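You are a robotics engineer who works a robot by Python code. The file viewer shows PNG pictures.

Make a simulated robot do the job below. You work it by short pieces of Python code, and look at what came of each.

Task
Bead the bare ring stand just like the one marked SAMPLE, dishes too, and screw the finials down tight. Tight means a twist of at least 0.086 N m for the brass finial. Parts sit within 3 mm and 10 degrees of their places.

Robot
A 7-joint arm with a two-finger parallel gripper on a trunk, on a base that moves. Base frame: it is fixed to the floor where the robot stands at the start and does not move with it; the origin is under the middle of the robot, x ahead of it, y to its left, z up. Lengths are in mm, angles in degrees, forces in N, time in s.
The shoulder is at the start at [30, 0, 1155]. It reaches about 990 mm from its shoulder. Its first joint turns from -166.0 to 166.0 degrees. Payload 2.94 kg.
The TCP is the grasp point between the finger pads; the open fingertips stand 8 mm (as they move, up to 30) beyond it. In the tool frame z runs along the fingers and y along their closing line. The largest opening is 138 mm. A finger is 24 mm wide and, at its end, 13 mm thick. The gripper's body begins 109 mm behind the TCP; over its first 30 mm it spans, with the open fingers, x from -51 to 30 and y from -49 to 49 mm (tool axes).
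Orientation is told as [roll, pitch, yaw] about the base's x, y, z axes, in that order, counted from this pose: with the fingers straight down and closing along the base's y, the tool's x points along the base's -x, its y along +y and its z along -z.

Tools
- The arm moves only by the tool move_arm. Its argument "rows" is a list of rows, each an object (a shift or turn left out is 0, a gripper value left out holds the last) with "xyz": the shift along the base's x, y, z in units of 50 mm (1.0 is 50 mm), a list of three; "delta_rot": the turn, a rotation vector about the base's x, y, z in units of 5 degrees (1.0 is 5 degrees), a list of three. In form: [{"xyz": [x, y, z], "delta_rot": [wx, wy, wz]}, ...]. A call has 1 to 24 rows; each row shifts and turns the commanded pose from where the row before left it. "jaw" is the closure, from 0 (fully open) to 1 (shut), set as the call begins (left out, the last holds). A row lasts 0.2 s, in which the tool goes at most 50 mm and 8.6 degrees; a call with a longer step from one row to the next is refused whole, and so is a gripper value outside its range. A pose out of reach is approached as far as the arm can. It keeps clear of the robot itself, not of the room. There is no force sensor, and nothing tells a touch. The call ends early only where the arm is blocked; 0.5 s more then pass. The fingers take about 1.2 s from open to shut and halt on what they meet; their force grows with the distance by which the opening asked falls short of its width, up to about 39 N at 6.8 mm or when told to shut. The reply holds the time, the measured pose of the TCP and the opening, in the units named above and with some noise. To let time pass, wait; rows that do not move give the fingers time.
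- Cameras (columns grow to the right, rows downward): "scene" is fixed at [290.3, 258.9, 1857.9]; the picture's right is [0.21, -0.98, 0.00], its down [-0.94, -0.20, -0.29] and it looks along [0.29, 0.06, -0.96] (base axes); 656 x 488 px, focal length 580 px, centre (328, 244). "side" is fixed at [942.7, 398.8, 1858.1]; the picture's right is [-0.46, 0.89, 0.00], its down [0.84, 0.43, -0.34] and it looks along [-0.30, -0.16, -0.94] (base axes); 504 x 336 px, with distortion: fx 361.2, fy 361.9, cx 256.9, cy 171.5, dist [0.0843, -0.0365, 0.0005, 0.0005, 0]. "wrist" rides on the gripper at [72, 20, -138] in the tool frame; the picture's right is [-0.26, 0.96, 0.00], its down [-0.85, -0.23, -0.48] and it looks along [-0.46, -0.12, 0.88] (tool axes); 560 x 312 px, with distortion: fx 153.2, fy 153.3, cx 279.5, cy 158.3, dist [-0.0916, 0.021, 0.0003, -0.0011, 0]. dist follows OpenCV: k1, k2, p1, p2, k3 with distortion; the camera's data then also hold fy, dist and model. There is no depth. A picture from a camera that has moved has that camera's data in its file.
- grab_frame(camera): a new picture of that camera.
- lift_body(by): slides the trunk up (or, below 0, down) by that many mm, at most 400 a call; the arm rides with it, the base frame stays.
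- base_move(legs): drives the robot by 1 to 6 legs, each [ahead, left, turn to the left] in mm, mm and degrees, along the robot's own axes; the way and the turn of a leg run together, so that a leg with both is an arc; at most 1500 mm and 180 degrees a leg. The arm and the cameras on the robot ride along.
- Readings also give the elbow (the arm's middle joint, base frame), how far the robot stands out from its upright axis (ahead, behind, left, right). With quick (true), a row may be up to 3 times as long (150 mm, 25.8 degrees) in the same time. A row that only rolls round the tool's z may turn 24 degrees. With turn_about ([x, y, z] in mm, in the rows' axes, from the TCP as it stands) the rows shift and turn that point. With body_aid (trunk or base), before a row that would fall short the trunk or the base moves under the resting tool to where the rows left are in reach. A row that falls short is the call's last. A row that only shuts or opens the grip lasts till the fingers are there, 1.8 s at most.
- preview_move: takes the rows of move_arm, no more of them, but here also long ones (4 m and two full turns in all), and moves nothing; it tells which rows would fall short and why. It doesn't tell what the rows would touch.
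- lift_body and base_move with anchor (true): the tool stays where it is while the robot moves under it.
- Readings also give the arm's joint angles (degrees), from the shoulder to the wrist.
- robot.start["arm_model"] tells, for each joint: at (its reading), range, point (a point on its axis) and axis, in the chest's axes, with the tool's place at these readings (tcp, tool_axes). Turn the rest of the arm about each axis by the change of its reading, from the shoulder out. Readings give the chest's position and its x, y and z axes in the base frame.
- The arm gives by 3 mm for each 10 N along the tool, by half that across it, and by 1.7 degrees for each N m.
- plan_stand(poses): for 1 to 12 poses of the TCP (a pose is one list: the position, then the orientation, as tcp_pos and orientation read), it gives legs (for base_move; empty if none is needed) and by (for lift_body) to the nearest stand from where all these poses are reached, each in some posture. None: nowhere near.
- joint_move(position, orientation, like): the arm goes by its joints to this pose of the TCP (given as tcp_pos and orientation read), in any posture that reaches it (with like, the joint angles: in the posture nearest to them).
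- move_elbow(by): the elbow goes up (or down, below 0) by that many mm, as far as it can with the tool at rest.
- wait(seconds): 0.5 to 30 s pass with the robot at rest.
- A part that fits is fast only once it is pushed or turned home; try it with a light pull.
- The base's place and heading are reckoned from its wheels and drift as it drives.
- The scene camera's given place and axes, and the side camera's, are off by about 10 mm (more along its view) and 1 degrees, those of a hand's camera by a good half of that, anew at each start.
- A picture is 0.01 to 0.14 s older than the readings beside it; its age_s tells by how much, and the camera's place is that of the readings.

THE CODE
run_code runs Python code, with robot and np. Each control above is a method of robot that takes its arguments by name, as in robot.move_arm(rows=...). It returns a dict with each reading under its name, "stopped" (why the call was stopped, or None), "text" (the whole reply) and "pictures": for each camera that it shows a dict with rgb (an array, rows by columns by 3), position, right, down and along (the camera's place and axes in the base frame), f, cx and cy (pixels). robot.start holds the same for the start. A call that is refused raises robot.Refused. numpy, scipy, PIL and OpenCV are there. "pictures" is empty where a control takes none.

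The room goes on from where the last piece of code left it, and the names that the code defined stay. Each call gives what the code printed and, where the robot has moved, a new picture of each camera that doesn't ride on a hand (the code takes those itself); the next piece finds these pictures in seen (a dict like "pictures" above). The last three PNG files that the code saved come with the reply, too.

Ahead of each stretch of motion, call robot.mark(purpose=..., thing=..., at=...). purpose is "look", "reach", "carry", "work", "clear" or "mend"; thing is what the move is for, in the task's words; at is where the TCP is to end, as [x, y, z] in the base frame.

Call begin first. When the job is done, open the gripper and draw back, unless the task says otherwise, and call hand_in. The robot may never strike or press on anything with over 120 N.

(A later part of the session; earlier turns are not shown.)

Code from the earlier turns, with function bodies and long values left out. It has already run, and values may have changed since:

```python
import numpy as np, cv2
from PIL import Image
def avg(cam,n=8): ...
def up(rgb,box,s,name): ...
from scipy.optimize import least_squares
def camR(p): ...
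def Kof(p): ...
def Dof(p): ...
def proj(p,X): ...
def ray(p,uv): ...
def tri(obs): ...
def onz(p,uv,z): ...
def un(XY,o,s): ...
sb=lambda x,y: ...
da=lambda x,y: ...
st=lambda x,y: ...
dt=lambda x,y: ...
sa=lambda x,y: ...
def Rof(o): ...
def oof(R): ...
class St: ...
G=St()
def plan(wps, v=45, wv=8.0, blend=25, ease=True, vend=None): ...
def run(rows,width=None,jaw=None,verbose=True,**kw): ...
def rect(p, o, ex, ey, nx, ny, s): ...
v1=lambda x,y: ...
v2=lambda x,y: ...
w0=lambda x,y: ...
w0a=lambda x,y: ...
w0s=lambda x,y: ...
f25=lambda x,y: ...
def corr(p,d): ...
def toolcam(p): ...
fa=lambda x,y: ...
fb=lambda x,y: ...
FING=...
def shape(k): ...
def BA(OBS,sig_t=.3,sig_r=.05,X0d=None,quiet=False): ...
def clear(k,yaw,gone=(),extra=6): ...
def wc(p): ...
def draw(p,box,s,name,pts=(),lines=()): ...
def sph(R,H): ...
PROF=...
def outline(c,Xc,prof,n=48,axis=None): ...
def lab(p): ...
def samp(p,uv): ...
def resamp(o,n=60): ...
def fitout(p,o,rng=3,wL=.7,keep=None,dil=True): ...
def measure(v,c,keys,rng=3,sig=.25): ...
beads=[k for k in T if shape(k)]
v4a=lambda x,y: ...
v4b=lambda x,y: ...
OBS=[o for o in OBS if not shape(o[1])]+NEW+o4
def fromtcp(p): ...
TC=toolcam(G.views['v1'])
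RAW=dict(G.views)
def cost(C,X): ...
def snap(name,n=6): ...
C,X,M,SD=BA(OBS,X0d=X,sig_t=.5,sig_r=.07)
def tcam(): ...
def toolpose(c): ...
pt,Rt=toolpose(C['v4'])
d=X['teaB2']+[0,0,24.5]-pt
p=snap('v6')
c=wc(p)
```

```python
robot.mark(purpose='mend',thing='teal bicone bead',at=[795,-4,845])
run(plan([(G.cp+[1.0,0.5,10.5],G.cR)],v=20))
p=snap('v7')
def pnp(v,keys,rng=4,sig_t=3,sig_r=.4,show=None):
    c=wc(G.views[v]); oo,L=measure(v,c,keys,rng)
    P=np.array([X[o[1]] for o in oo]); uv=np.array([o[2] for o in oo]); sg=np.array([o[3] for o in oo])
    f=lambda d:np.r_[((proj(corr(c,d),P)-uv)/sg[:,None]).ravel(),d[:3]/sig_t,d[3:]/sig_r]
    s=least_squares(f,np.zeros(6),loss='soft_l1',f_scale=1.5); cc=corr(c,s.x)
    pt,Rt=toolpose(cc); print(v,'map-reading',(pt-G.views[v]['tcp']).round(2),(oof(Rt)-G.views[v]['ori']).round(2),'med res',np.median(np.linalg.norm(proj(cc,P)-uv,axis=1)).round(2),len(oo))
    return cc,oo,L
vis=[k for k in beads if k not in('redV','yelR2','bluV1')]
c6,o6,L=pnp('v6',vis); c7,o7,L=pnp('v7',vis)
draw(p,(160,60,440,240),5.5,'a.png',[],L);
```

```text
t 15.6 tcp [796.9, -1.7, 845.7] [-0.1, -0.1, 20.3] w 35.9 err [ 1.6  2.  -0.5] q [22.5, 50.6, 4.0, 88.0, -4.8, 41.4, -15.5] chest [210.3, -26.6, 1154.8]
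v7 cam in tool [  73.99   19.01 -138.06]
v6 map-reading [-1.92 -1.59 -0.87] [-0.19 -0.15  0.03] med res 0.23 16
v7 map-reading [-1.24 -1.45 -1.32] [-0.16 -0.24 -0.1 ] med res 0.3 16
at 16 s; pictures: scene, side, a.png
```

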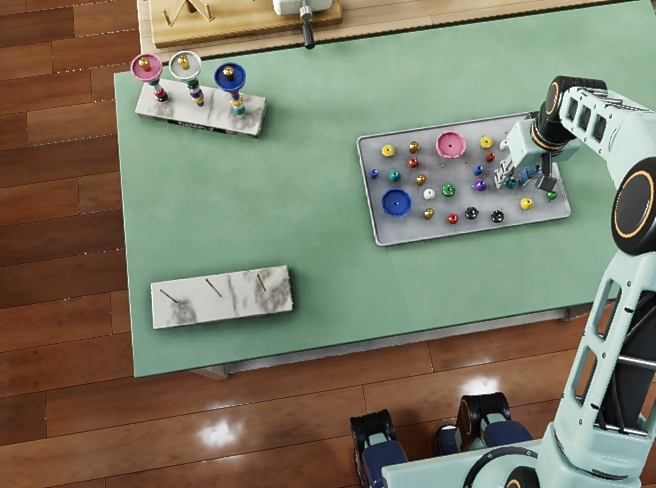

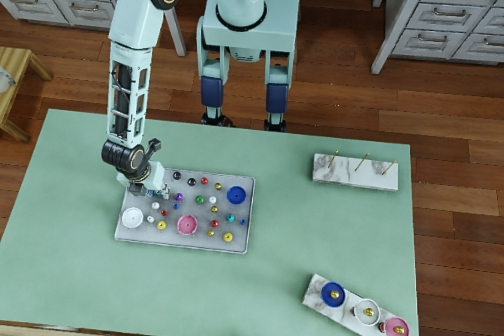

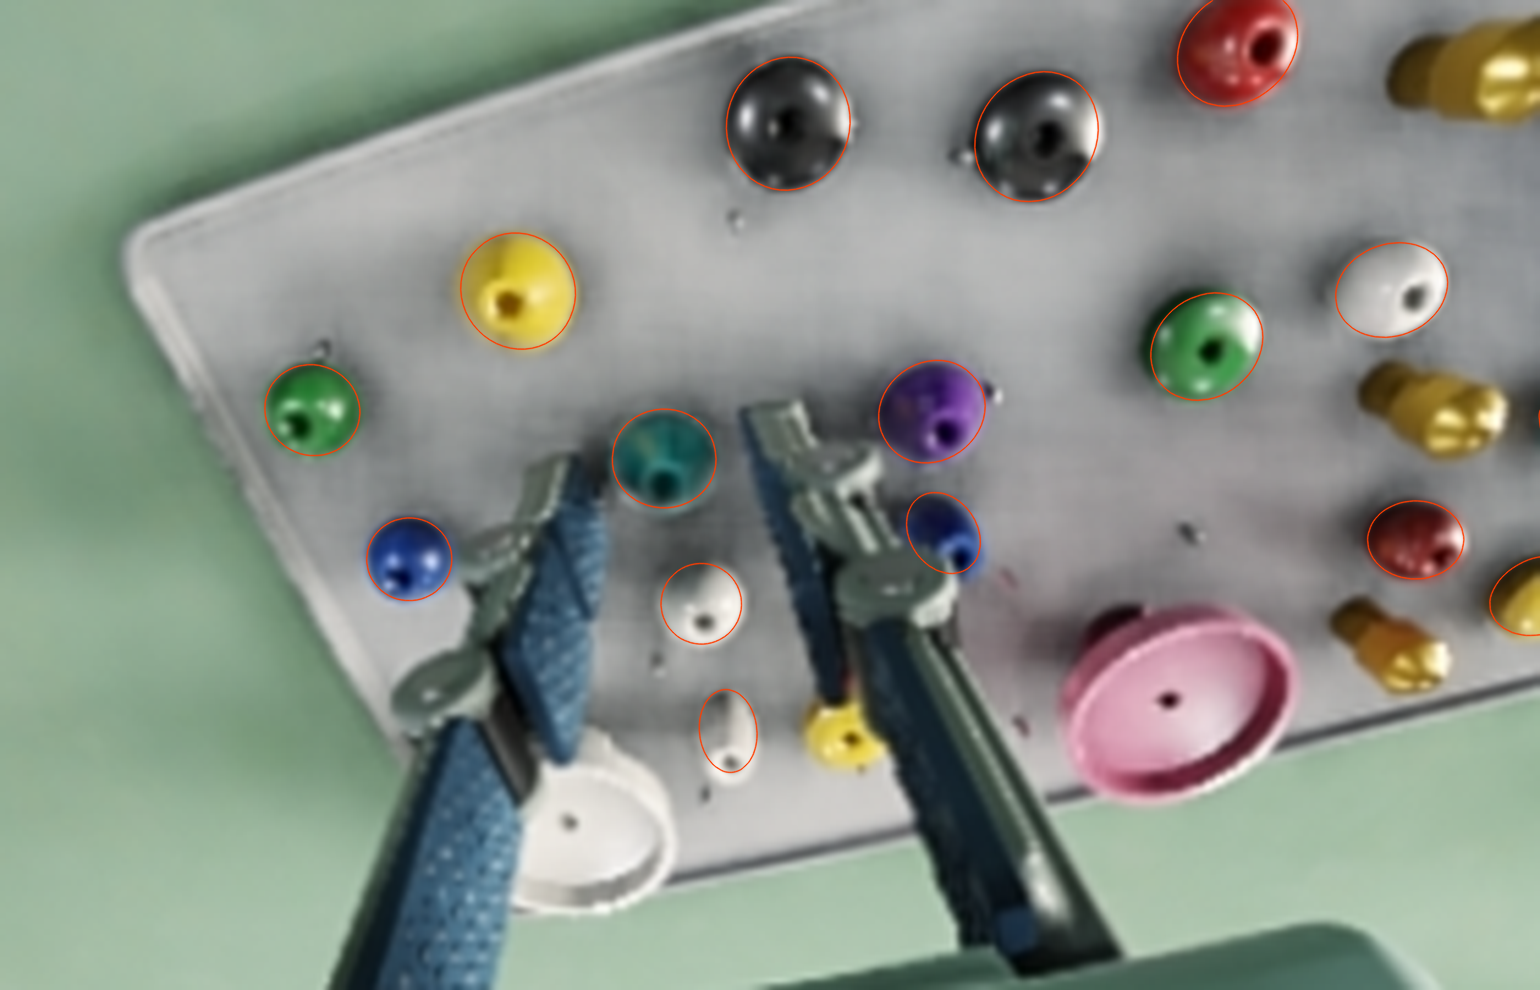

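```python
OBS+=o6+o7
G.views['v4']['cmd']=np.array([794,-6.2,875.]); G.views['v2']['cmd']=np.array([660,420,985.]); G.views['v3']['cmd']=np.array([744,602,895.]); G.views['v1']['cmd']=np.array([611,135.5,1061.2])
FING={'o_tip':dict(prior=[11.5,69,8],sig=[.8,.2,1.],obs=FING['o_tip']['obs']),
      'o_back':dict(prior=[11.5,69,-24],sig=[.8,.5,10],obs=FING['o_back']['obs']),
      'o_back2':dict(prior=[11.5,70,-62],sig=[1,2,10],obs=FING['o_back2']['obs']),
      'w36':dict(prior=[11.5,18,29.5],sig=[.8,.2,.7],obs=FING['w36']['obs'])}
def BA(OBS,sig_t=.7,sig_r=.1,X0d=None,quiet=False,contact=True):
    vs=sorted({o[0] for o in OBS}); ks=sorted({o[1] for o in OBS}); fk=list(FING)
    X0=np.array([X0d[k] if X0d and k in X0d else tri([(G.views[o[0]],o[2]) for o in OBS if o[1]==k])[0] for k in ks])
    def cams(x):
        out={}
        for i,v in enumerate(vs):
            d=x[9+6*i:15+6*i]; p=G.views[v]
            q=corr(p,d if v in('S','D') else d+x[:6])
            if v not in('S','D'): q['cx']=p['cx']+x[6]; q['cy']=p['cy']+x[7]
            out[v]=q
        return out
    sg=np.r_[5,5,8,[.6]*3,.3,.3,2.5,np.concatenate([[12]*3+[1]*3 if v in('S','D') else [5]*3+[.4]*3 if v=='w0' else [sig_t]*3+[sig_r]*3 for v in vs]),np.concatenate([FING[k]['sig'] for k in fk])]
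    nf=len(sg)-3*len(fk)
    by={v:([ks.index(o[1]) for o in OBS if o[0]==v],np.array([o[2] for o in OBS if o[0]==v]),np.array([o[3] for o in OBS if o[0]==v])) for v in vs}
    grp=[[i for i,k in enumerate(ks) if shape(k)==s] for s in 'OBVR']+[[ks.index(k) for k in g] for g in [['c1','c2','c3','c4','sc1','sc2','rodL_bot','rodM_bot','rodR_bot'],['hBlue','hPink','hWhite'],['fin1','fin2','fin3']]]
    def f(x):
        C=cams(x); X=x[len(sg):].reshape(-1,3); r=[((proj(C[v],X[by[v][0]])-by[v][1])/by[v][2][:,None]).ravel() for v in vs]
        r.append(x[:len(sg)]/sg)
        t=corr(TC,x[:6]); t['cx']=t['cx']+x[6]; t['cy']=t['cy']+x[7]
        for j,k in enumerate(fk):
            g=np.array(FING[k]['prior'])+x[nf+3*j:nf+3*j+3]+[0,x[8],0]; ob=FING[k]['obs']
            r.append(((proj(t,[g*[a,b,1] for a,b,_ in ob])-np.array([o[2] for o in ob]))/.5).ravel())
            if k=='w36' and contact:
                c=C['v6']; Rt=camR(c).T@camR(t); tip=c['position']+Rt@(np.array([0,0,g[2]])-t['position'])
                r.append([(tip[2]-(X[grp[0],2].mean()-9.3))/.5])
        for g in grp: r.append((X[g,2]-X[g,2].mean())/.2)
        for s in 'LMR': r.append((X[ks.index('rod%s_top'%s),:2]-X[ks.index('rod%s_bot'%s),:2])/.15)
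        return np.concatenate(r)
    s=least_squares(f,np.r_[np.zeros(len(sg)),X0.ravel()],loss='soft_l1',f_scale=2,ftol=1e-5)
    cov=np.linalg.inv(s.jac.T@s.jac); sd=np.sqrt(np.diag(cov))
    C=cams(s.x); X=dict(zip(ks,s.x[len(sg):].reshape(-1,3)))
    print('cost',round(s.cost,1),'mount',s.x[:9],sd[:9])
    for j,k in enumerate(fk): print(k,FING[k]['prior']+s.x[nf+3*j:nf+3*j+3]+[0,s.x[8],0],end='; ')
    print()
    if not quiet:
      for i,v in enumerate(vs): print(v,s.x[9+6*i:15+6*i],'rms',np.sqrt(np.mean([(proj(C[v],X[o[1]])[0]-o[2])**2 for o in OBS if o[0]==v])).round(2))
    return C,X,s.x[:8],dict(zip(ks,sd[len(sg):].reshape(-1,3)))
c_,x_,m_,_=BA(OBS,X0d=X,contact=False,quiet=True); print(x_['teaB2'],x_['grnO'])
C,X,M,SD=BA(OBS,X0d=X); print(X['teaB2'],X['grnO'],X['rodR_top'],X['rodR_bot'],tcam()['position'])
for v in ['v1','v2','v3','v4','v6','v7']:
    pt,Rt=toolpose(C[v]); p=G.views[v]; rawt=RAW[v]['position']-Rof(p['ori'])@TC['position']
    print(v,'vis-tcp',(pt-p['tcp']).round(2),'vis-cam',(pt-rawt).round(2),'vis-cmd',(pt-p['cmd']).round(2),oof(Rt).round(2))
pt,Rt=toolpose(C['v7']); print('bead in tool',Rt.T@(X['teaB2']-pt))
```

```text
cost 125.9 mount [-3.565 -1.912 -4.07   0.816  0.002 -0.575 -0.209 -0.17   0.241] [0.347 0.56  1.411 0.131 0.087 0.098 0.241 0.279 0.45 ]
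o_tip [11.408 69.068  7.887]; o_back [ 11.178  69.986 -24.727]; o_back2 [ 11.46   71.596 -63.487]; w36 [10.709 18.294 29.615]; 
[794.716  -3.509 812.036] [787.967 -82.248 812.409]
cost 138.6 mount [-3.906 -1.282 -9.711  0.772 -0.075 -0.437 -0.168 -0.122  1.698] [0.349 0.617 1.057 0.13  0.086 0.099 0.238 0.274 0.384]
o_tip [11.713 70.679  6.987]; o_back [ 11.449  71.895 -26.605]; o_back2 [ 11.831  73.54  -66.5  ]; w36 [10.841 19.583 30.939]; 
D [ 4.999  2.152 10.552 -0.601  0.133  0.053] rms 0.24
S [ -1.119 -10.334   6.291   0.659  -0.529  -0.348] rms 0.26
v1 [ 0.407  0.112  1.399 -0.002 -0.007  0.016] rms 0.35
v2 [-0.244  1.098 -0.136  0.033 -0.017  0.06 ] rms 0.31
v3 [ 0.474  1.194 -0.189  0.07  -0.025  0.057] rms 0.66
v4 [ 0.403  0.284 -0.272  0.06   0.007  0.016] rms 0.14
v6 [-0.52  -1.216 -0.087 -0.035 -0.004  0.092] rms 0.19
v7 [-0.315 -0.878  0.483 -0.003  0.039 -0.014] rms 0.18
w0 [-1.264 -2.736  1.145 -0.055 -0.017  0.021] rms 0.28
[791.998  -3.723 817.417] [785.452 -82.27  817.897] [489.85  410.504 949.913] [489.829 410.498 822.584] [  78.973   18.029 -146.827]
v1 vis-tcp [ 0.71  0.51 -1.17] vis-cam [ 0.66  0.88 -1.27] vis-cmd [ 0.71  0.51 -1.17] [-0.    0.   21.12]
v2 vis-tcp [ 0.8  -0.18  0.91] vis-cam [ 0.3  -0.78  0.86] vis-cmd [1.1  0.42 0.21] [ -0.24 -14.93  20.06]
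v3 vis-tcp [0.18 0.32 1.48] vis-cam [0.73 0.15 1.65] vis-cmd [1.18 0.32 0.38] [ -0.29 -45.07  20.29]
v4 vis-tcp [0.24 0.41 0.47] vis-cam [ 0.66 -0.42 -0.35] vis-cmd [ 0.54  0.91 -0.63] [-0.03 -0.15 20.21]
v6 vis-tcp [-1.15 -0.61 -0.55] vis-cam [ 0.22  0.03 -0.87] vis-cmd [1.26 0.4  4.97] [-0.33 -0.36 20.18]
v7 vis-tcp [-0.5  -0.47 -0.84] vis-cam [0.54 1.29 0.  ] vis-cmd [ 1.1   1.53 -1.32] [-0.13 -0.09 20.27]
bead in tool [ 4.706  0.13  27.439]
at 16 s; pictures: none, as the robot has not moved
```

```python
Cc,Xc,Mc=C,X,M
C,X,M,SD=BA(OBS,X0d=X,contact=False,quiet=True)
S7=avg('scene'); D7=avg('side')
pt,Rt=toolpose(C['v7'])
def fingerlines(c,pt,Rt,hw,zt):
    L=[]
    for s in(1,-1):
        L.append(proj(c,pt+np.array([[11.4,s*hw,zt],[-11.4,s*hw,zt],[-11.4,s*(hw+13),zt],[11.4,s*(hw+13),zt],[11.4,s*hw,zt],[11.4,s*hw,zt-32],[-11.4,s*hw,zt-32],[-11.4,s*hw,zt]])@Rt.T))
    return L
a=draw(S7,(485,150,545,200),12,None); b=draw(S7,(485,150,545,200),12,None,[],fingerlines(C['S'],pt,Rt,18,29.6))
Image.fromarray(np.hstack([a,b])).save('a.png')
a=draw(D7,(135,170,185,210),14,None); b=draw(D7,(135,170,185,210),14,None,[],fingerlines(C['D'],pt,Rt,18,29.6))
Image.fromarray(np.hstack([a,b])).save('b.png')
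ims=[]
for v in ['v4','v6','v7']:
    ims.append(draw(G.views[v],(250,120,315,170),8,None))
ims2=[np.clip(255*(i/255.)**.6,0,255).astype(np.uint8) for i in ims]
Image.fromarray(np.vstack([np.hstack(ims),np.hstack(ims2)])).save('c.png')
sp,e=tri([(C['S'],st(870,403)),(C['D'],dt(337,283)),(C['v4'],v4b(502,368))]); print(sp,e,Rt.T@(sp-pt))
sp,e=tri([(C['S'],st(752,420)),(C['D'],dt(443,296)),(C['v1'],v1(524,500))]); print(sp,e,Rt.T@(sp-pt))
sp,e=tri([(C['S'],st(486,331)),(C['v2'],v2(927,537)),(C['v4'],v4a(865,545)),(C['v7'],un((1190,533),(160,60),5.5))]); print(sp,e)
print([X[k][2].round(1) for k in ['grnO','teaB2','grnR','bluV2']])
```

```text
cost 125.9 mount [-3.565 -1.912 -4.07   0.816  0.002 -0.575 -0.209 -0.17   0.241] [0.347 0.56  1.411 0.131 0.087 0.098 0.241 0.279 0.45 ]
o_tip [11.408 69.068  7.887]; o_back [ 11.178  69.986 -24.727]; o_back2 [ 11.46   71.596 -63.487]; w36 [10.709 18.294 29.615]; 
[807.805 -18.994 804.078] [array([-0.3, -0.1]), array([-0.2, -0.1]), array([ 0. , -0.3])] [ -4.648 -19.385  40.991]
[791.969  24.021 802.54 ] [array([0.2, 0. ]), array([-0., -0.]), array([ 0.1, -0. ])] [-4.687 26.458 42.418]
[806.3   131.455 805.656] [array([0.2, 0.3]), array([0.1, 0.1]), array([ 0.2, -0.1]), array([-0.1,  0.2])]
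[np.float64(812.4), np.float64(812.0), np.float64(809.5), np.float64(813.8)]
at 16 s; pictures: a.png, b.png, c.png
```

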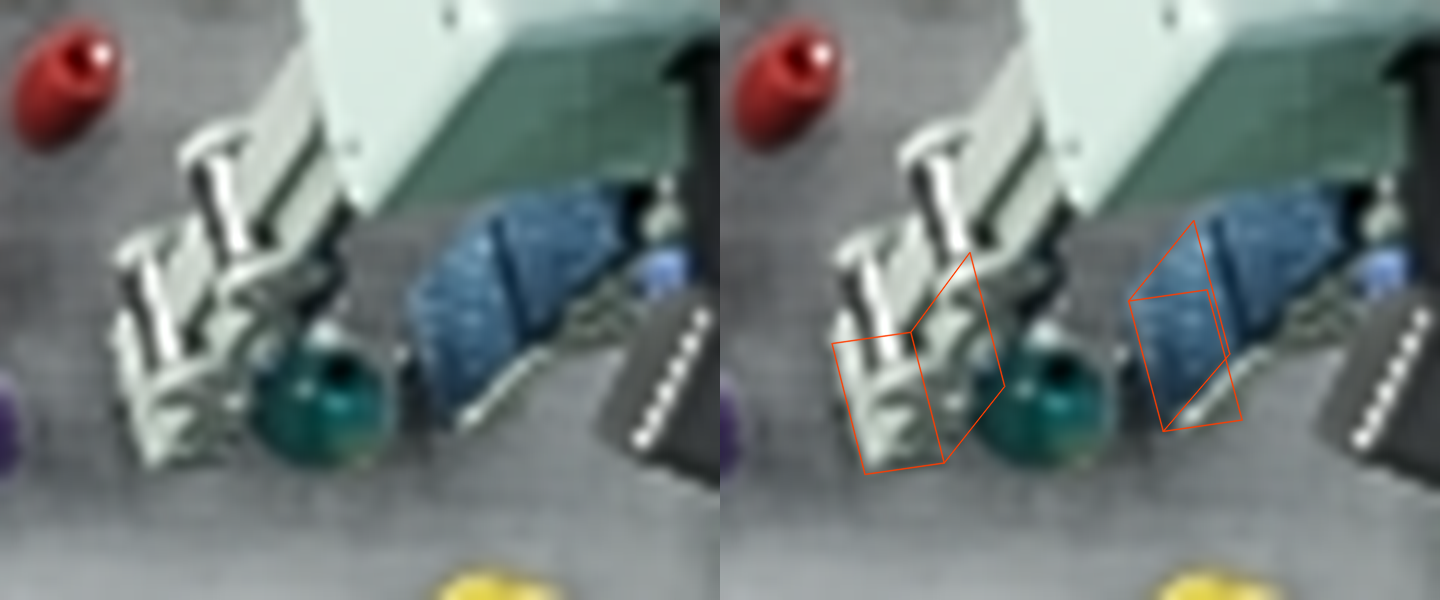

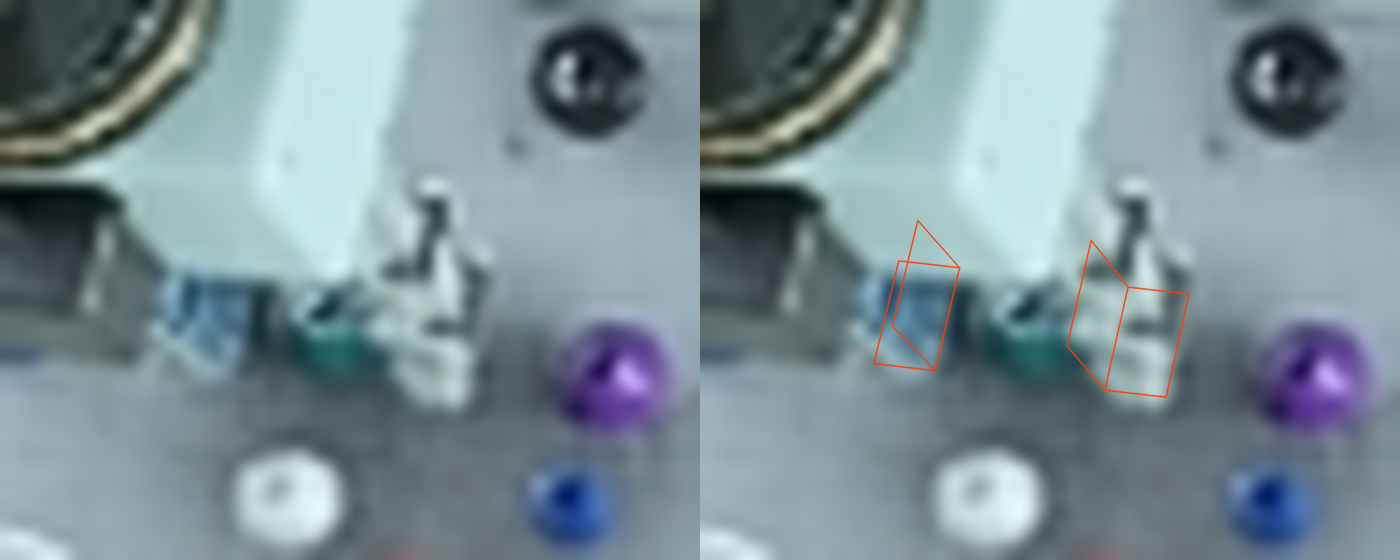

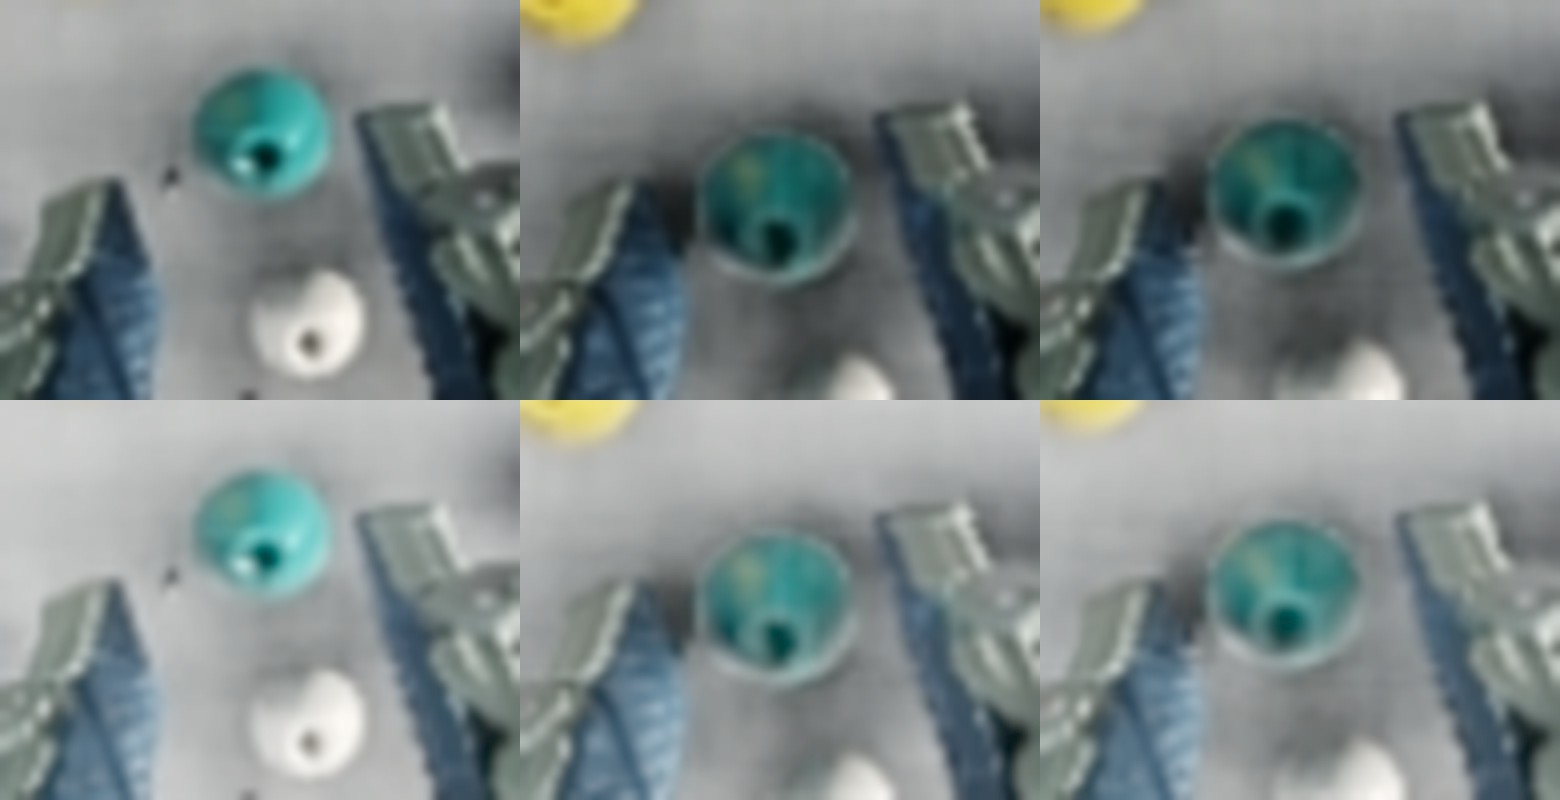

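```python
def tcamM(Mx):
    t=corr(TC,Mx[:6]); t['cx']=t['cx']+Mx[6]; t['cy']=t['cy']+Mx[7]; return t
ims=[]
for Mx in [M,Mc]:
    t=tcamM(Mx); print(t['position'])
    y=np.linspace(-49,49,20); z=np.linspace(-109,-135,10)
    L=[proj(t,np.c_[30+0*y,y,-109+0*y]),proj(t,np.c_[30+0*z,49+0*z,z]),proj(t,np.c_[30+0*z,-49+0*z,z])]
    ims.append(draw(G.views['v2'],(110,200,500,312),3.8,None,[],[l[(l[:,1]<330)&(l[:,1]>100)] for l in L]))
Image.fromarray(np.vstack(ims)).save('a.png')
```

```text
[  76.826   17.804 -141.567]
[  78.973   18.029 -146.827]
at 16 s; pictures: a.png
```

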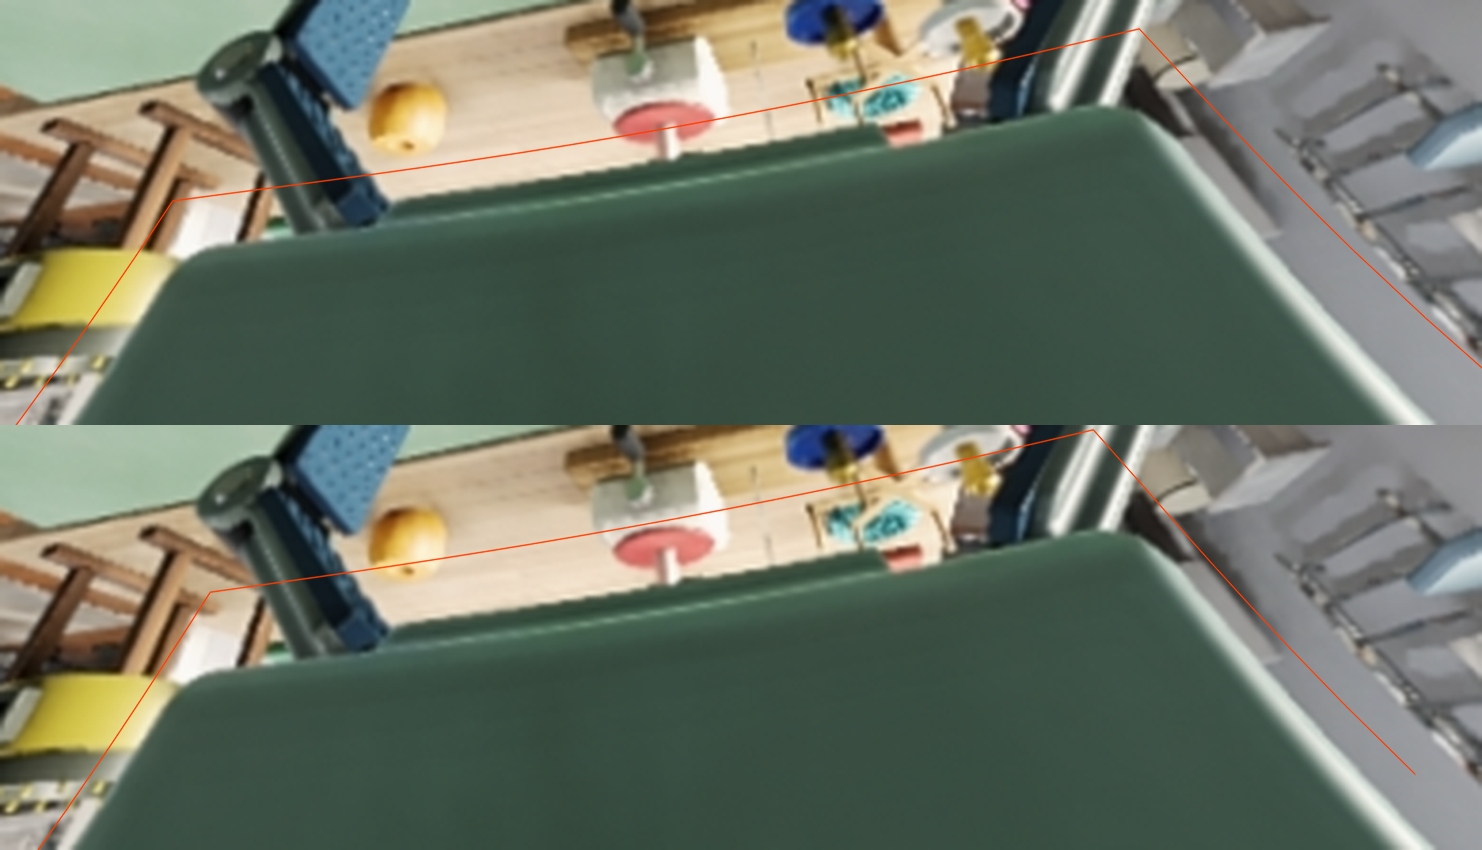

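```python
robot.mark(purpose='reach',thing='teal bicone bead',at=[795,-4,845])
Z=[{'xyz':[0,0,0]}]
r=run(Z,width=19.5); print(r['chest axes'])
p=snap('v8')
ims=[draw(G.views[v],(245,120,320,185),10,None) for v in ['v7','v8']]
Image.fromarray(np.clip(255*(np.hstack(ims)/255.)**.7,0,255).astype(np.uint8)).save('a.png')
```

```text
t 17.2 tcp [796.5, -2.1, 847.2] [0.1, -0.1, 20.2] w 19.8 err [1.2 1.6 1. ] q [22.7, 50.5, 4.1, 88.0, -4.6, 41.5, -15.7] chest [210.2, -26.5, 1155.0]
[[0.9329, 0.3601, 0.0001], [-0.3601, 0.9329, -0.0002], [-0.0002, 0.0002, 1.0]]
v8 cam in tool [  73.75   20.97 -137.49]
at 17 s; pictures: scene, side, a.png
```

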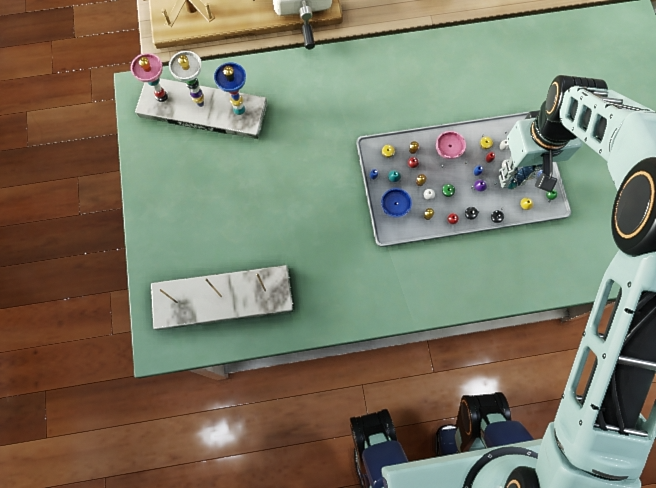

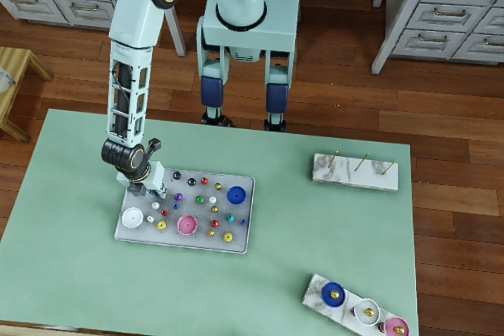

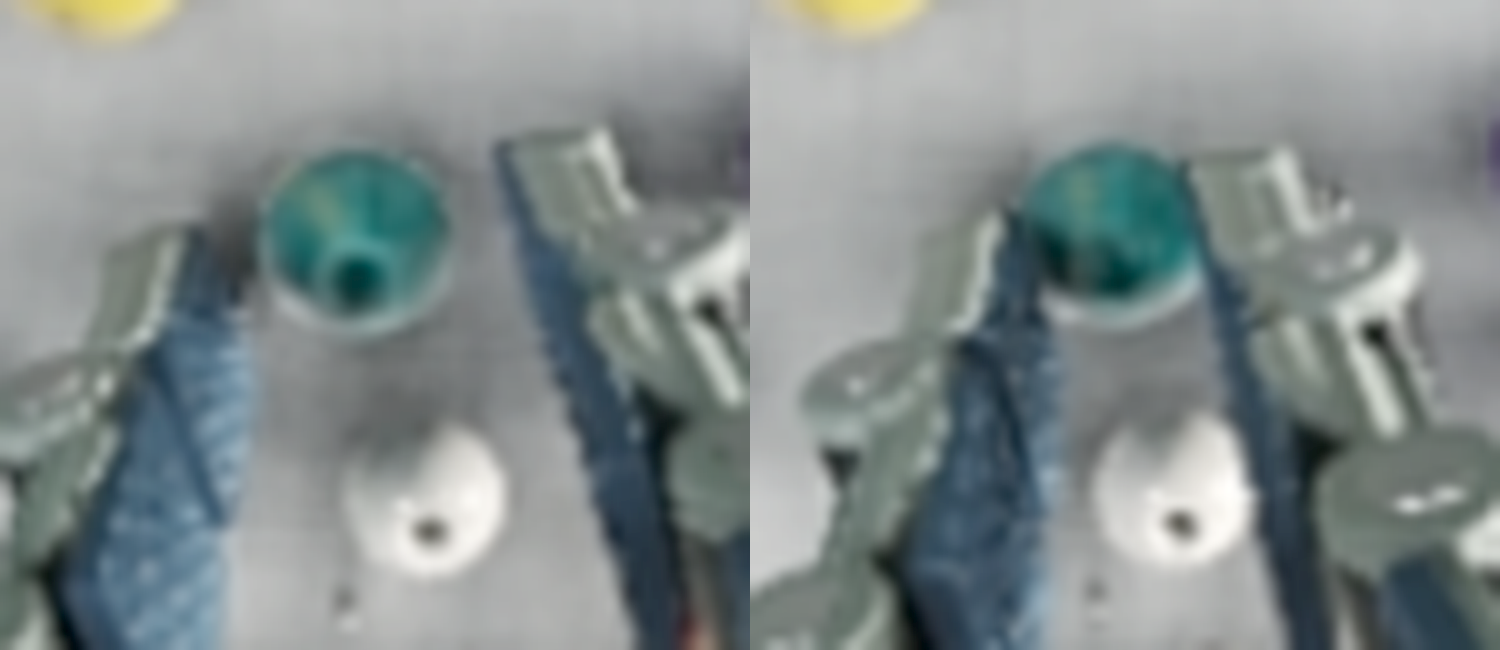

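```python
vis2=[k for k in vis if k not in('teaB2','whiV','bluV2','bluO')]
c7,o7b,L=pnp('v7',vis2); c8,o8,L=pnp('v8',vis2)
print(toolpose(c8)[0]-toolpose(c7)[0],oof(toolpose(c8)[1])-oof(toolpose(c7)[1]))
p=snap('v8',20)
ims=[]
for v,c in [('v7',c7),('v8',c8)]:
    q=dict(G.views[v]); q['rgb']=np.clip(255*(q['rgb']/140.)**.6,0,255).astype(np.uint8)
    a=draw(q,(262,125,300,162),18,None); b=draw(q,(262,125,300,162),18,None,proj(c,X['teaB2']+[0,0,10]),[outline(c,X['teaB2'],PROF['B'])]); ims.append(np.vstack([a,b]))
Image.fromarray(np.hstack(ims)).save('a.png')
S8=avg('scene',12); D8=avg('side',12)
Image.fromarray(np.vstack([np.hstack([draw(s,(485,155,540,195),13,None) for s in(S7,S8)]),np.hstack([draw(s,(133,175,188,210),13,None) for s in(D7,D8)])])).save('b.png')
```

```text
v7 map-reading [-0.39 -0.73 -0.78] [-0.02 -0.07 -0.06] med res 0.13 12
v8 map-reading [ 0.1  -0.43 -0.66] [-0.19 -0.09  0.07] med res 0.12 12
[ 0.088 -0.101  1.626] [ 0.026 -0.025  0.03 ]
v8 cam in tool [  73.75   20.97 -137.49]
at 17 s; pictures: a.png, b.png
```

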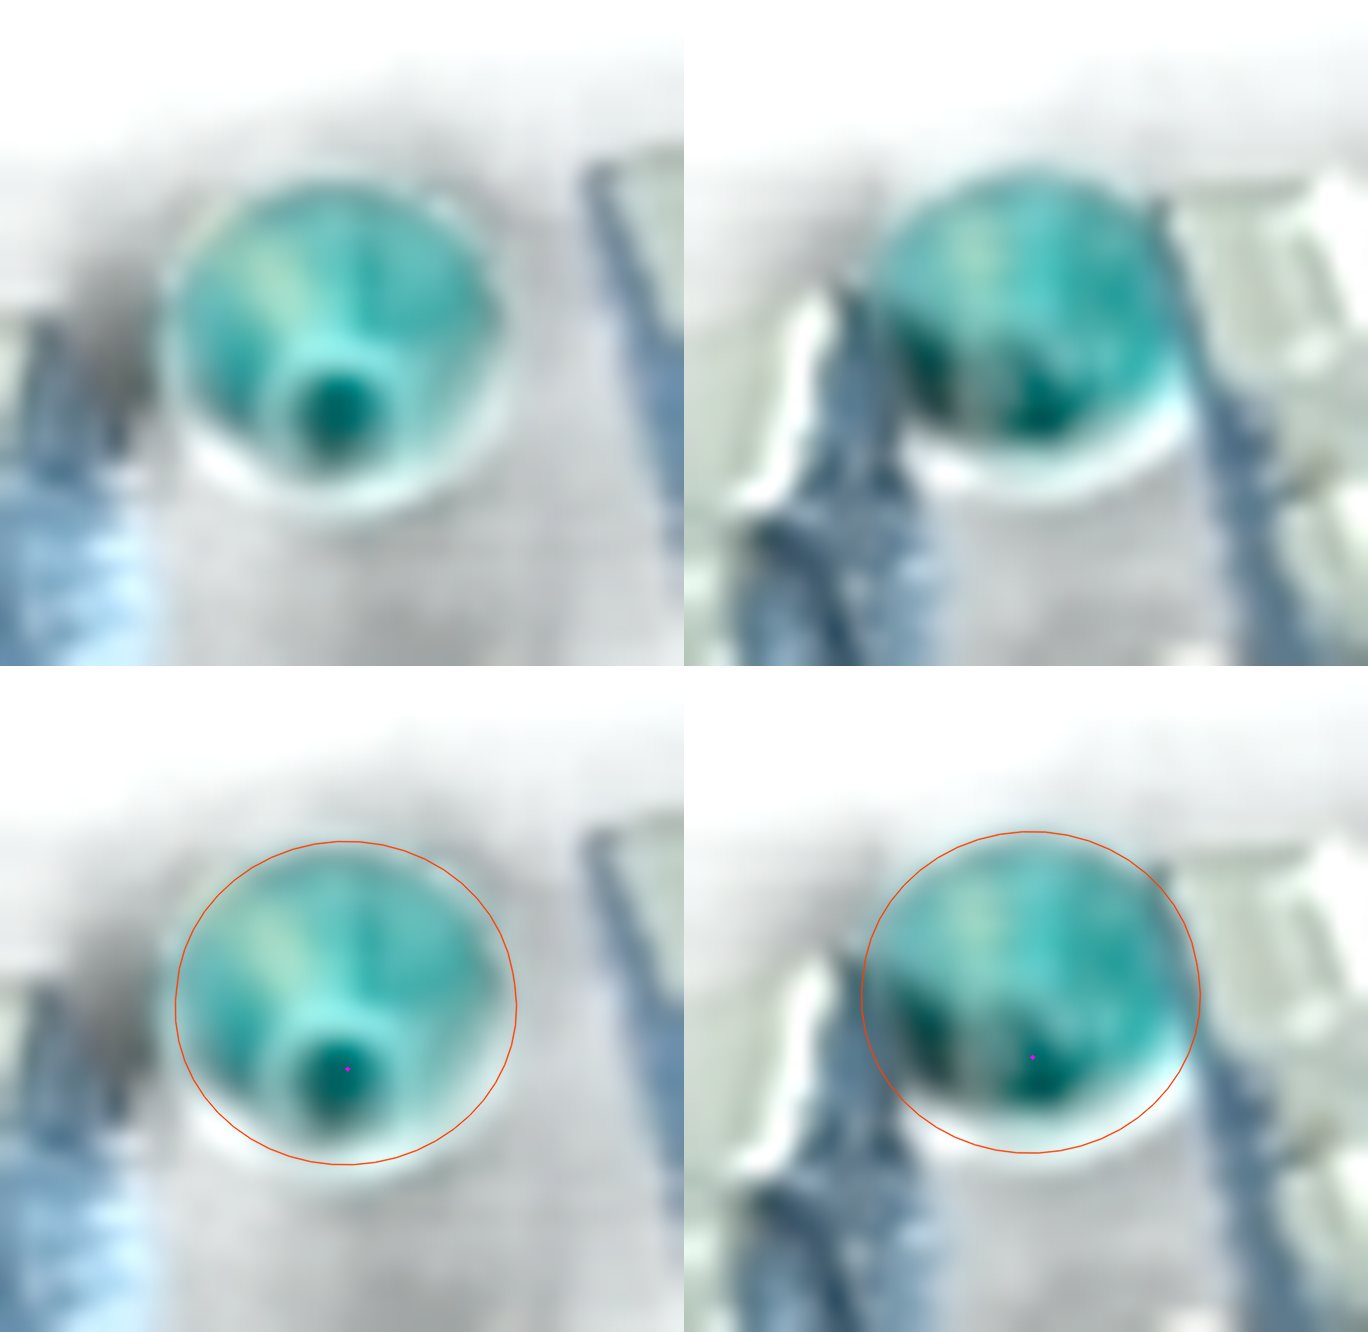

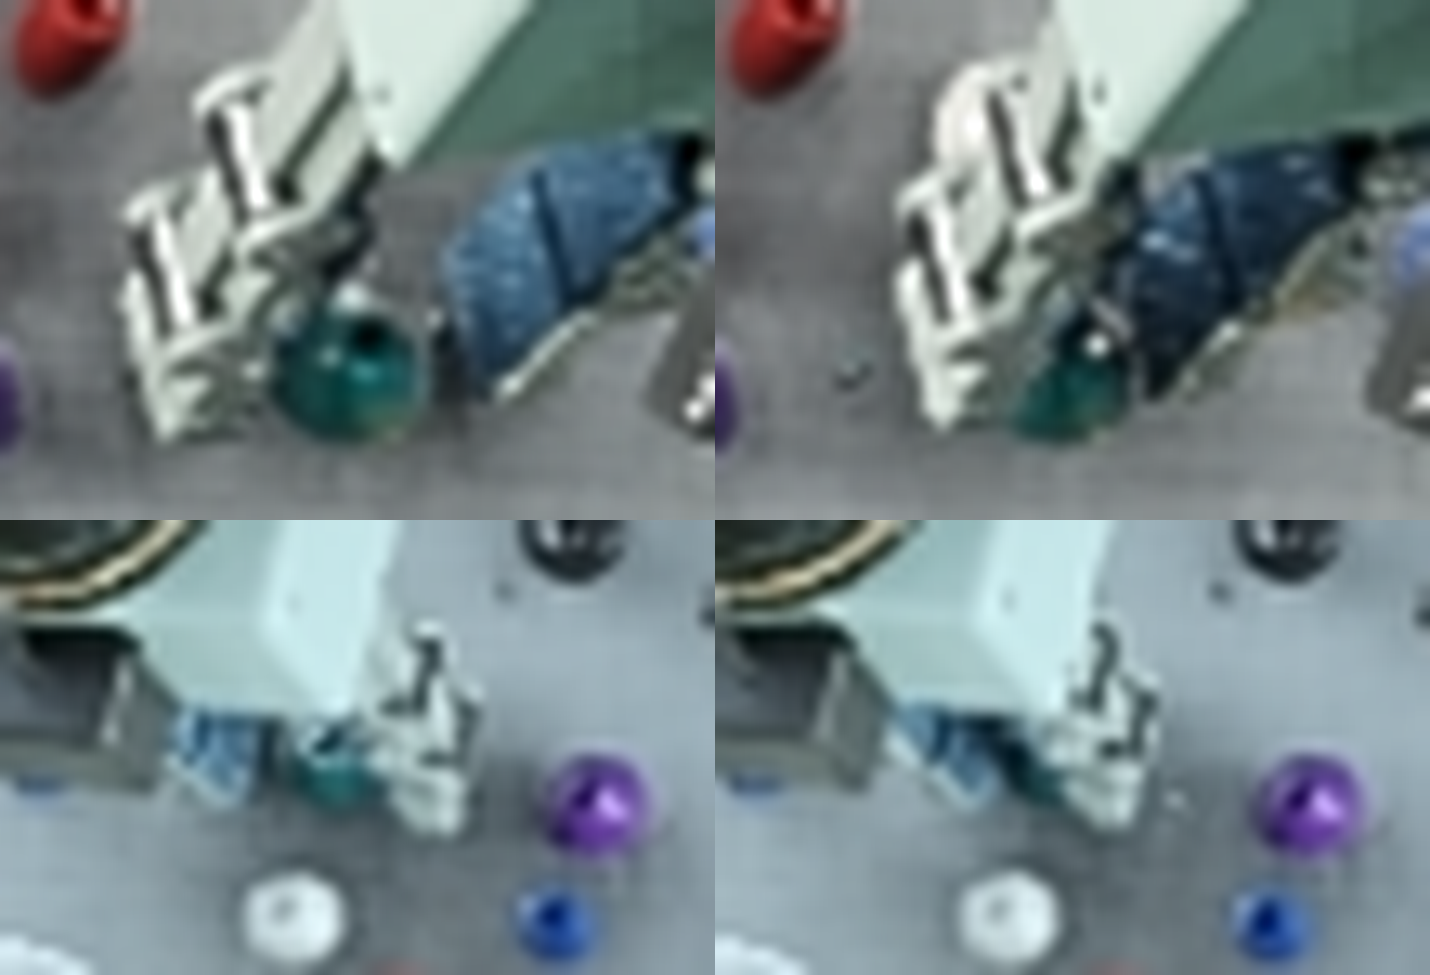

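```python
robot.mark(purpose='mend',thing='teal bicone bead',at=[793,-4,841])
run(Z,width=28)
run(plan([(G.cp+[-2.8,-1.0,-5.0],G.cR)],v=20))
p=snap('v9')
c9,o9,L=pnp('v9',vis2)
print(G.r['chest position'],G.r['chest axes'])
draw(p,(245,115,320,180),12,'a.png');
```

```text
t 17.8 tcp [796.4, -1.9, 845.0] [0.3, -0.3, 20.2] w 27.6 err [ 1.1  1.8 -1.2] q [22.9, 50.6, 4.3, 88.0, -4.5, 41.4, -15.8] chest [210.4, -26.6, 1154.9]
t 18.3 tcp [794.5, -2.6, 840.5] [0.2, -0.4, 20.2] w 27.6 err [ 2.   2.1 -0.7] q [22.9, 50.8, 4.2, 88.5, -4.6, 40.6, -15.8] chest [210.3, -26.6, 1155.0]
v9 cam in tool [  74.53   19.42 -139.26]
v9 map-reading [-0.08 -0.37  0.74] [0.03 0.04 0.02] med res 0.11 12
[210.3, -26.6, 1155.0] [[0.9329, 0.3601, 0.0001], [-0.3601, 0.9329, 0.0], [-0.0001, 0.0, 1.0]]
at 18 s; pictures: scene, side, a.png
```

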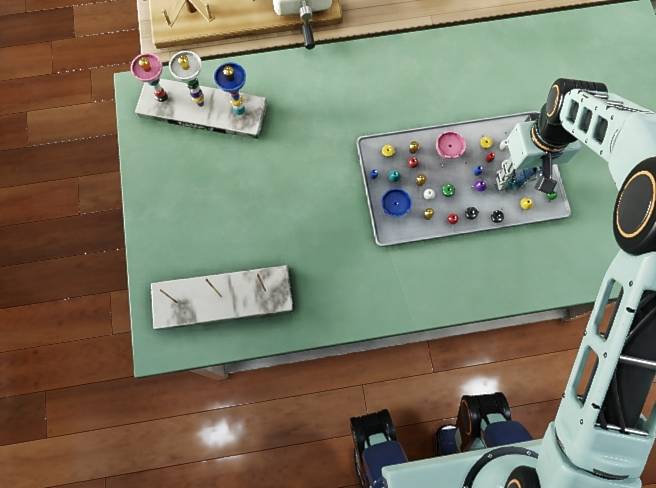

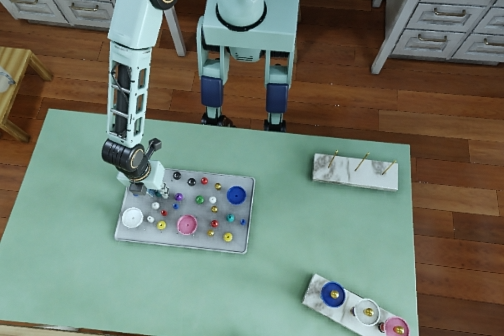

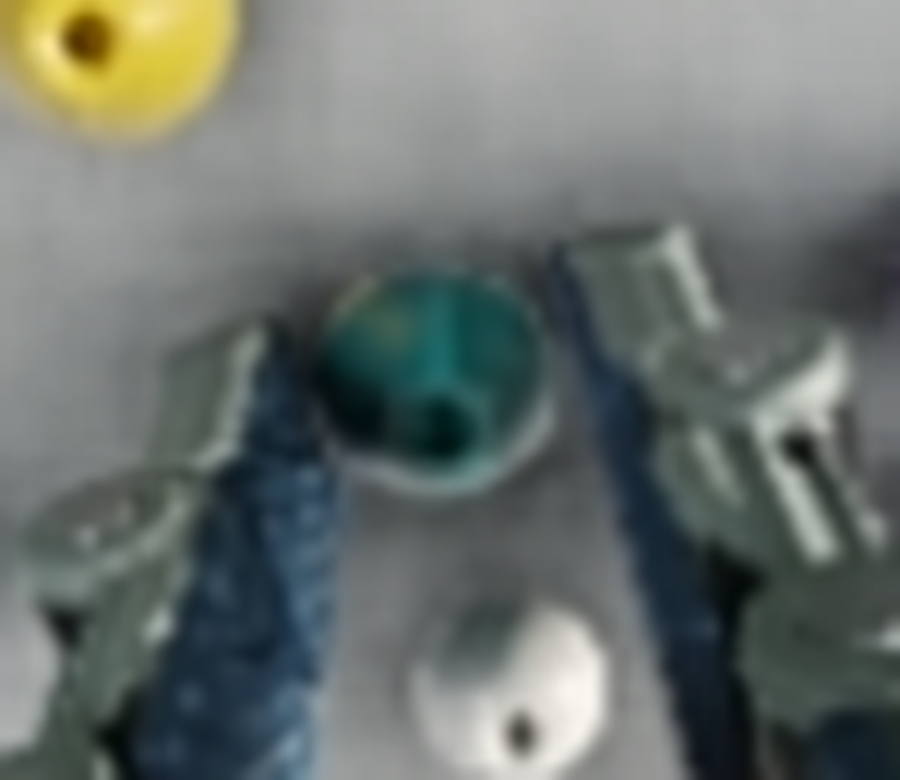

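```python
r=run(Z,width=19.5)
p=snap('v10',10)
c10,o10,L=pnp('v10',vis2); print(toolpose(c10)[0]-toolpose(c9)[0])
ims=[draw(G.views[v],(245,120,320,185),10,None) for v in ['v9','v10']]
Image.fromarray(np.clip(255*(np.hstack(ims)/255.)**.7,0,255).astype(np.uint8)).save('a.png')
```

```text
t 19.2 tcp [793.9, -4.2, 841.2] [0.2, 0.1, 20.1] w 24.3 err [1.4 0.5 0. ] q [22.7, 50.9, 4.0, 88.4, -4.7, 41.0, -15.6] chest [210.2, -26.6, 1155.0]
v10 cam in tool [  73.08   20.86 -139.9 ]
v10 map-reading [-0.31  0.61 -0.18] [-0.13 -0.12  0.09] med res 0.13 12
[-0.826 -0.623 -0.212]
at 19 s; pictures: scene, side, a.png
```

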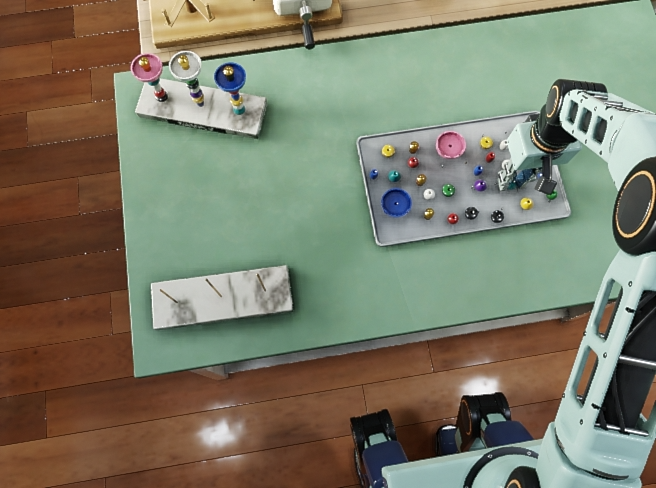

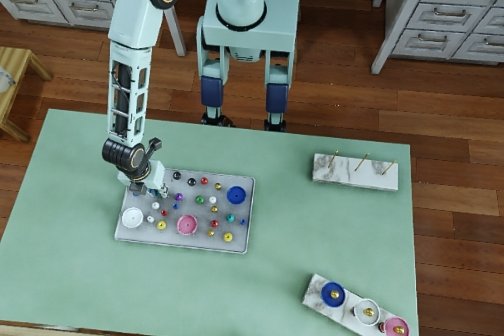

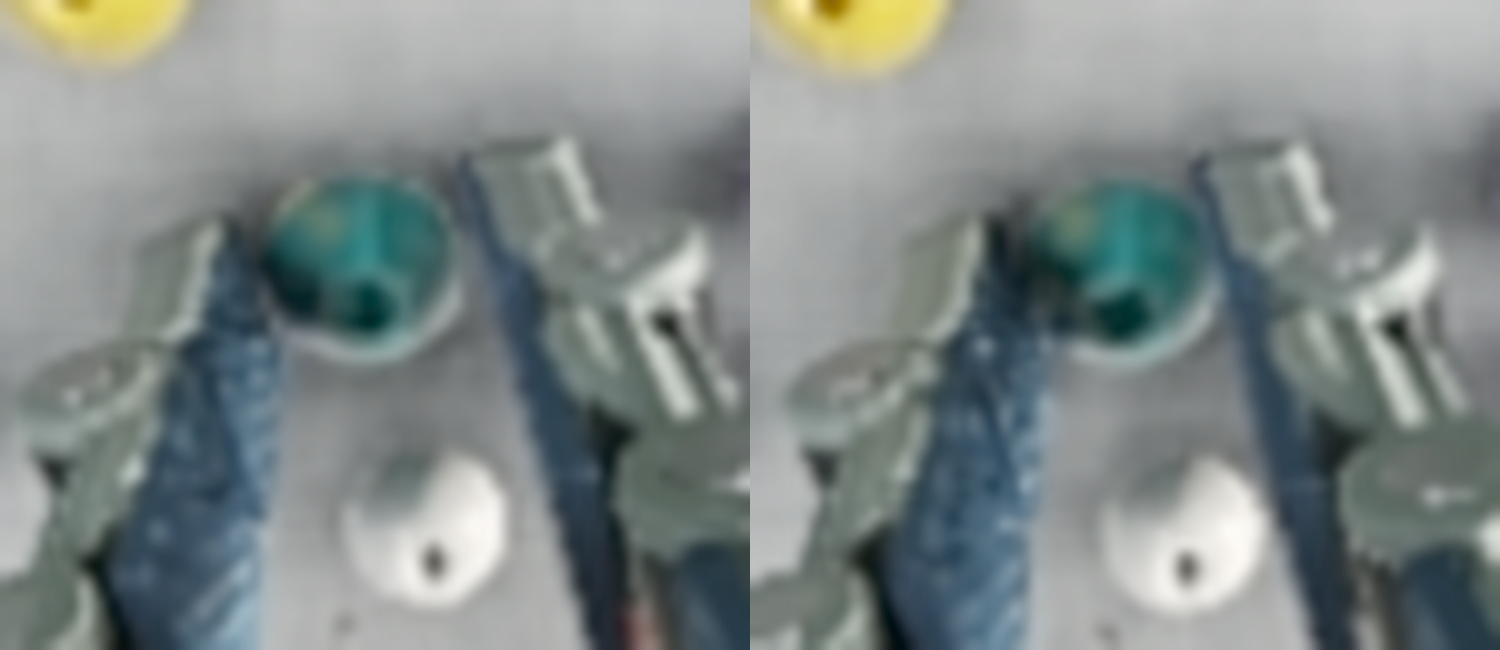

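```python
print(X['rodR_top'],X['rodM_top'],X['rodL_top'],X['rodR_bot'])
robot.mark(purpose='carry',thing='teal bicone bead',at=[492,412,862])
RY=Rof([0,0,20])
tR=X['rodR_top']
run(plan([(G.cp+[0,0,75],RY),([tR[0]+45,tR[1]-60,1035],RY),([tR[0],tR[1],1027],RY)],blend=40))
G.r=robot.wait(seconds=.5); print(G.r['tcp_pos'],G.r['orientation'],G.r['width'])
p=snap('r1',10); c=wc(p)
rodl=lambda c:[proj(c,np.linspace(X['rod%s_bot'%s],X['rod%s_top'%s],10)) for s in 'LMR']
draw(p,(0,0,560,312),2.5,'a.png'); draw(p,(235,50,425,190),8,'b.png',np.concatenate([l[[0,-1]] for l in rodl(c)]));
```

```text
[493.009 412.107 945.166] [466.644 487.468 957.522] [440.237 563.044 926.997] [492.991 412.103 817.879]
t 22.7 tcp [495.4, 411.7, 1026.5] [0.2, 0.1, 20.1] w 24.3 err [ 2.4 -0.4 -0.5] q [-26.9, 26.4, 14.4, 97.8, -7.4, 56.7, 44.9] chest [210.4, -26.6, 1155.2]
[495.6, 411.4, 1026.8] [0.3, 0.1, 20.1] 24.3
r1 cam in tool [  73.17   21.13 -139.16]
at 23 s; pictures: scene, side, a.png, b.png
```

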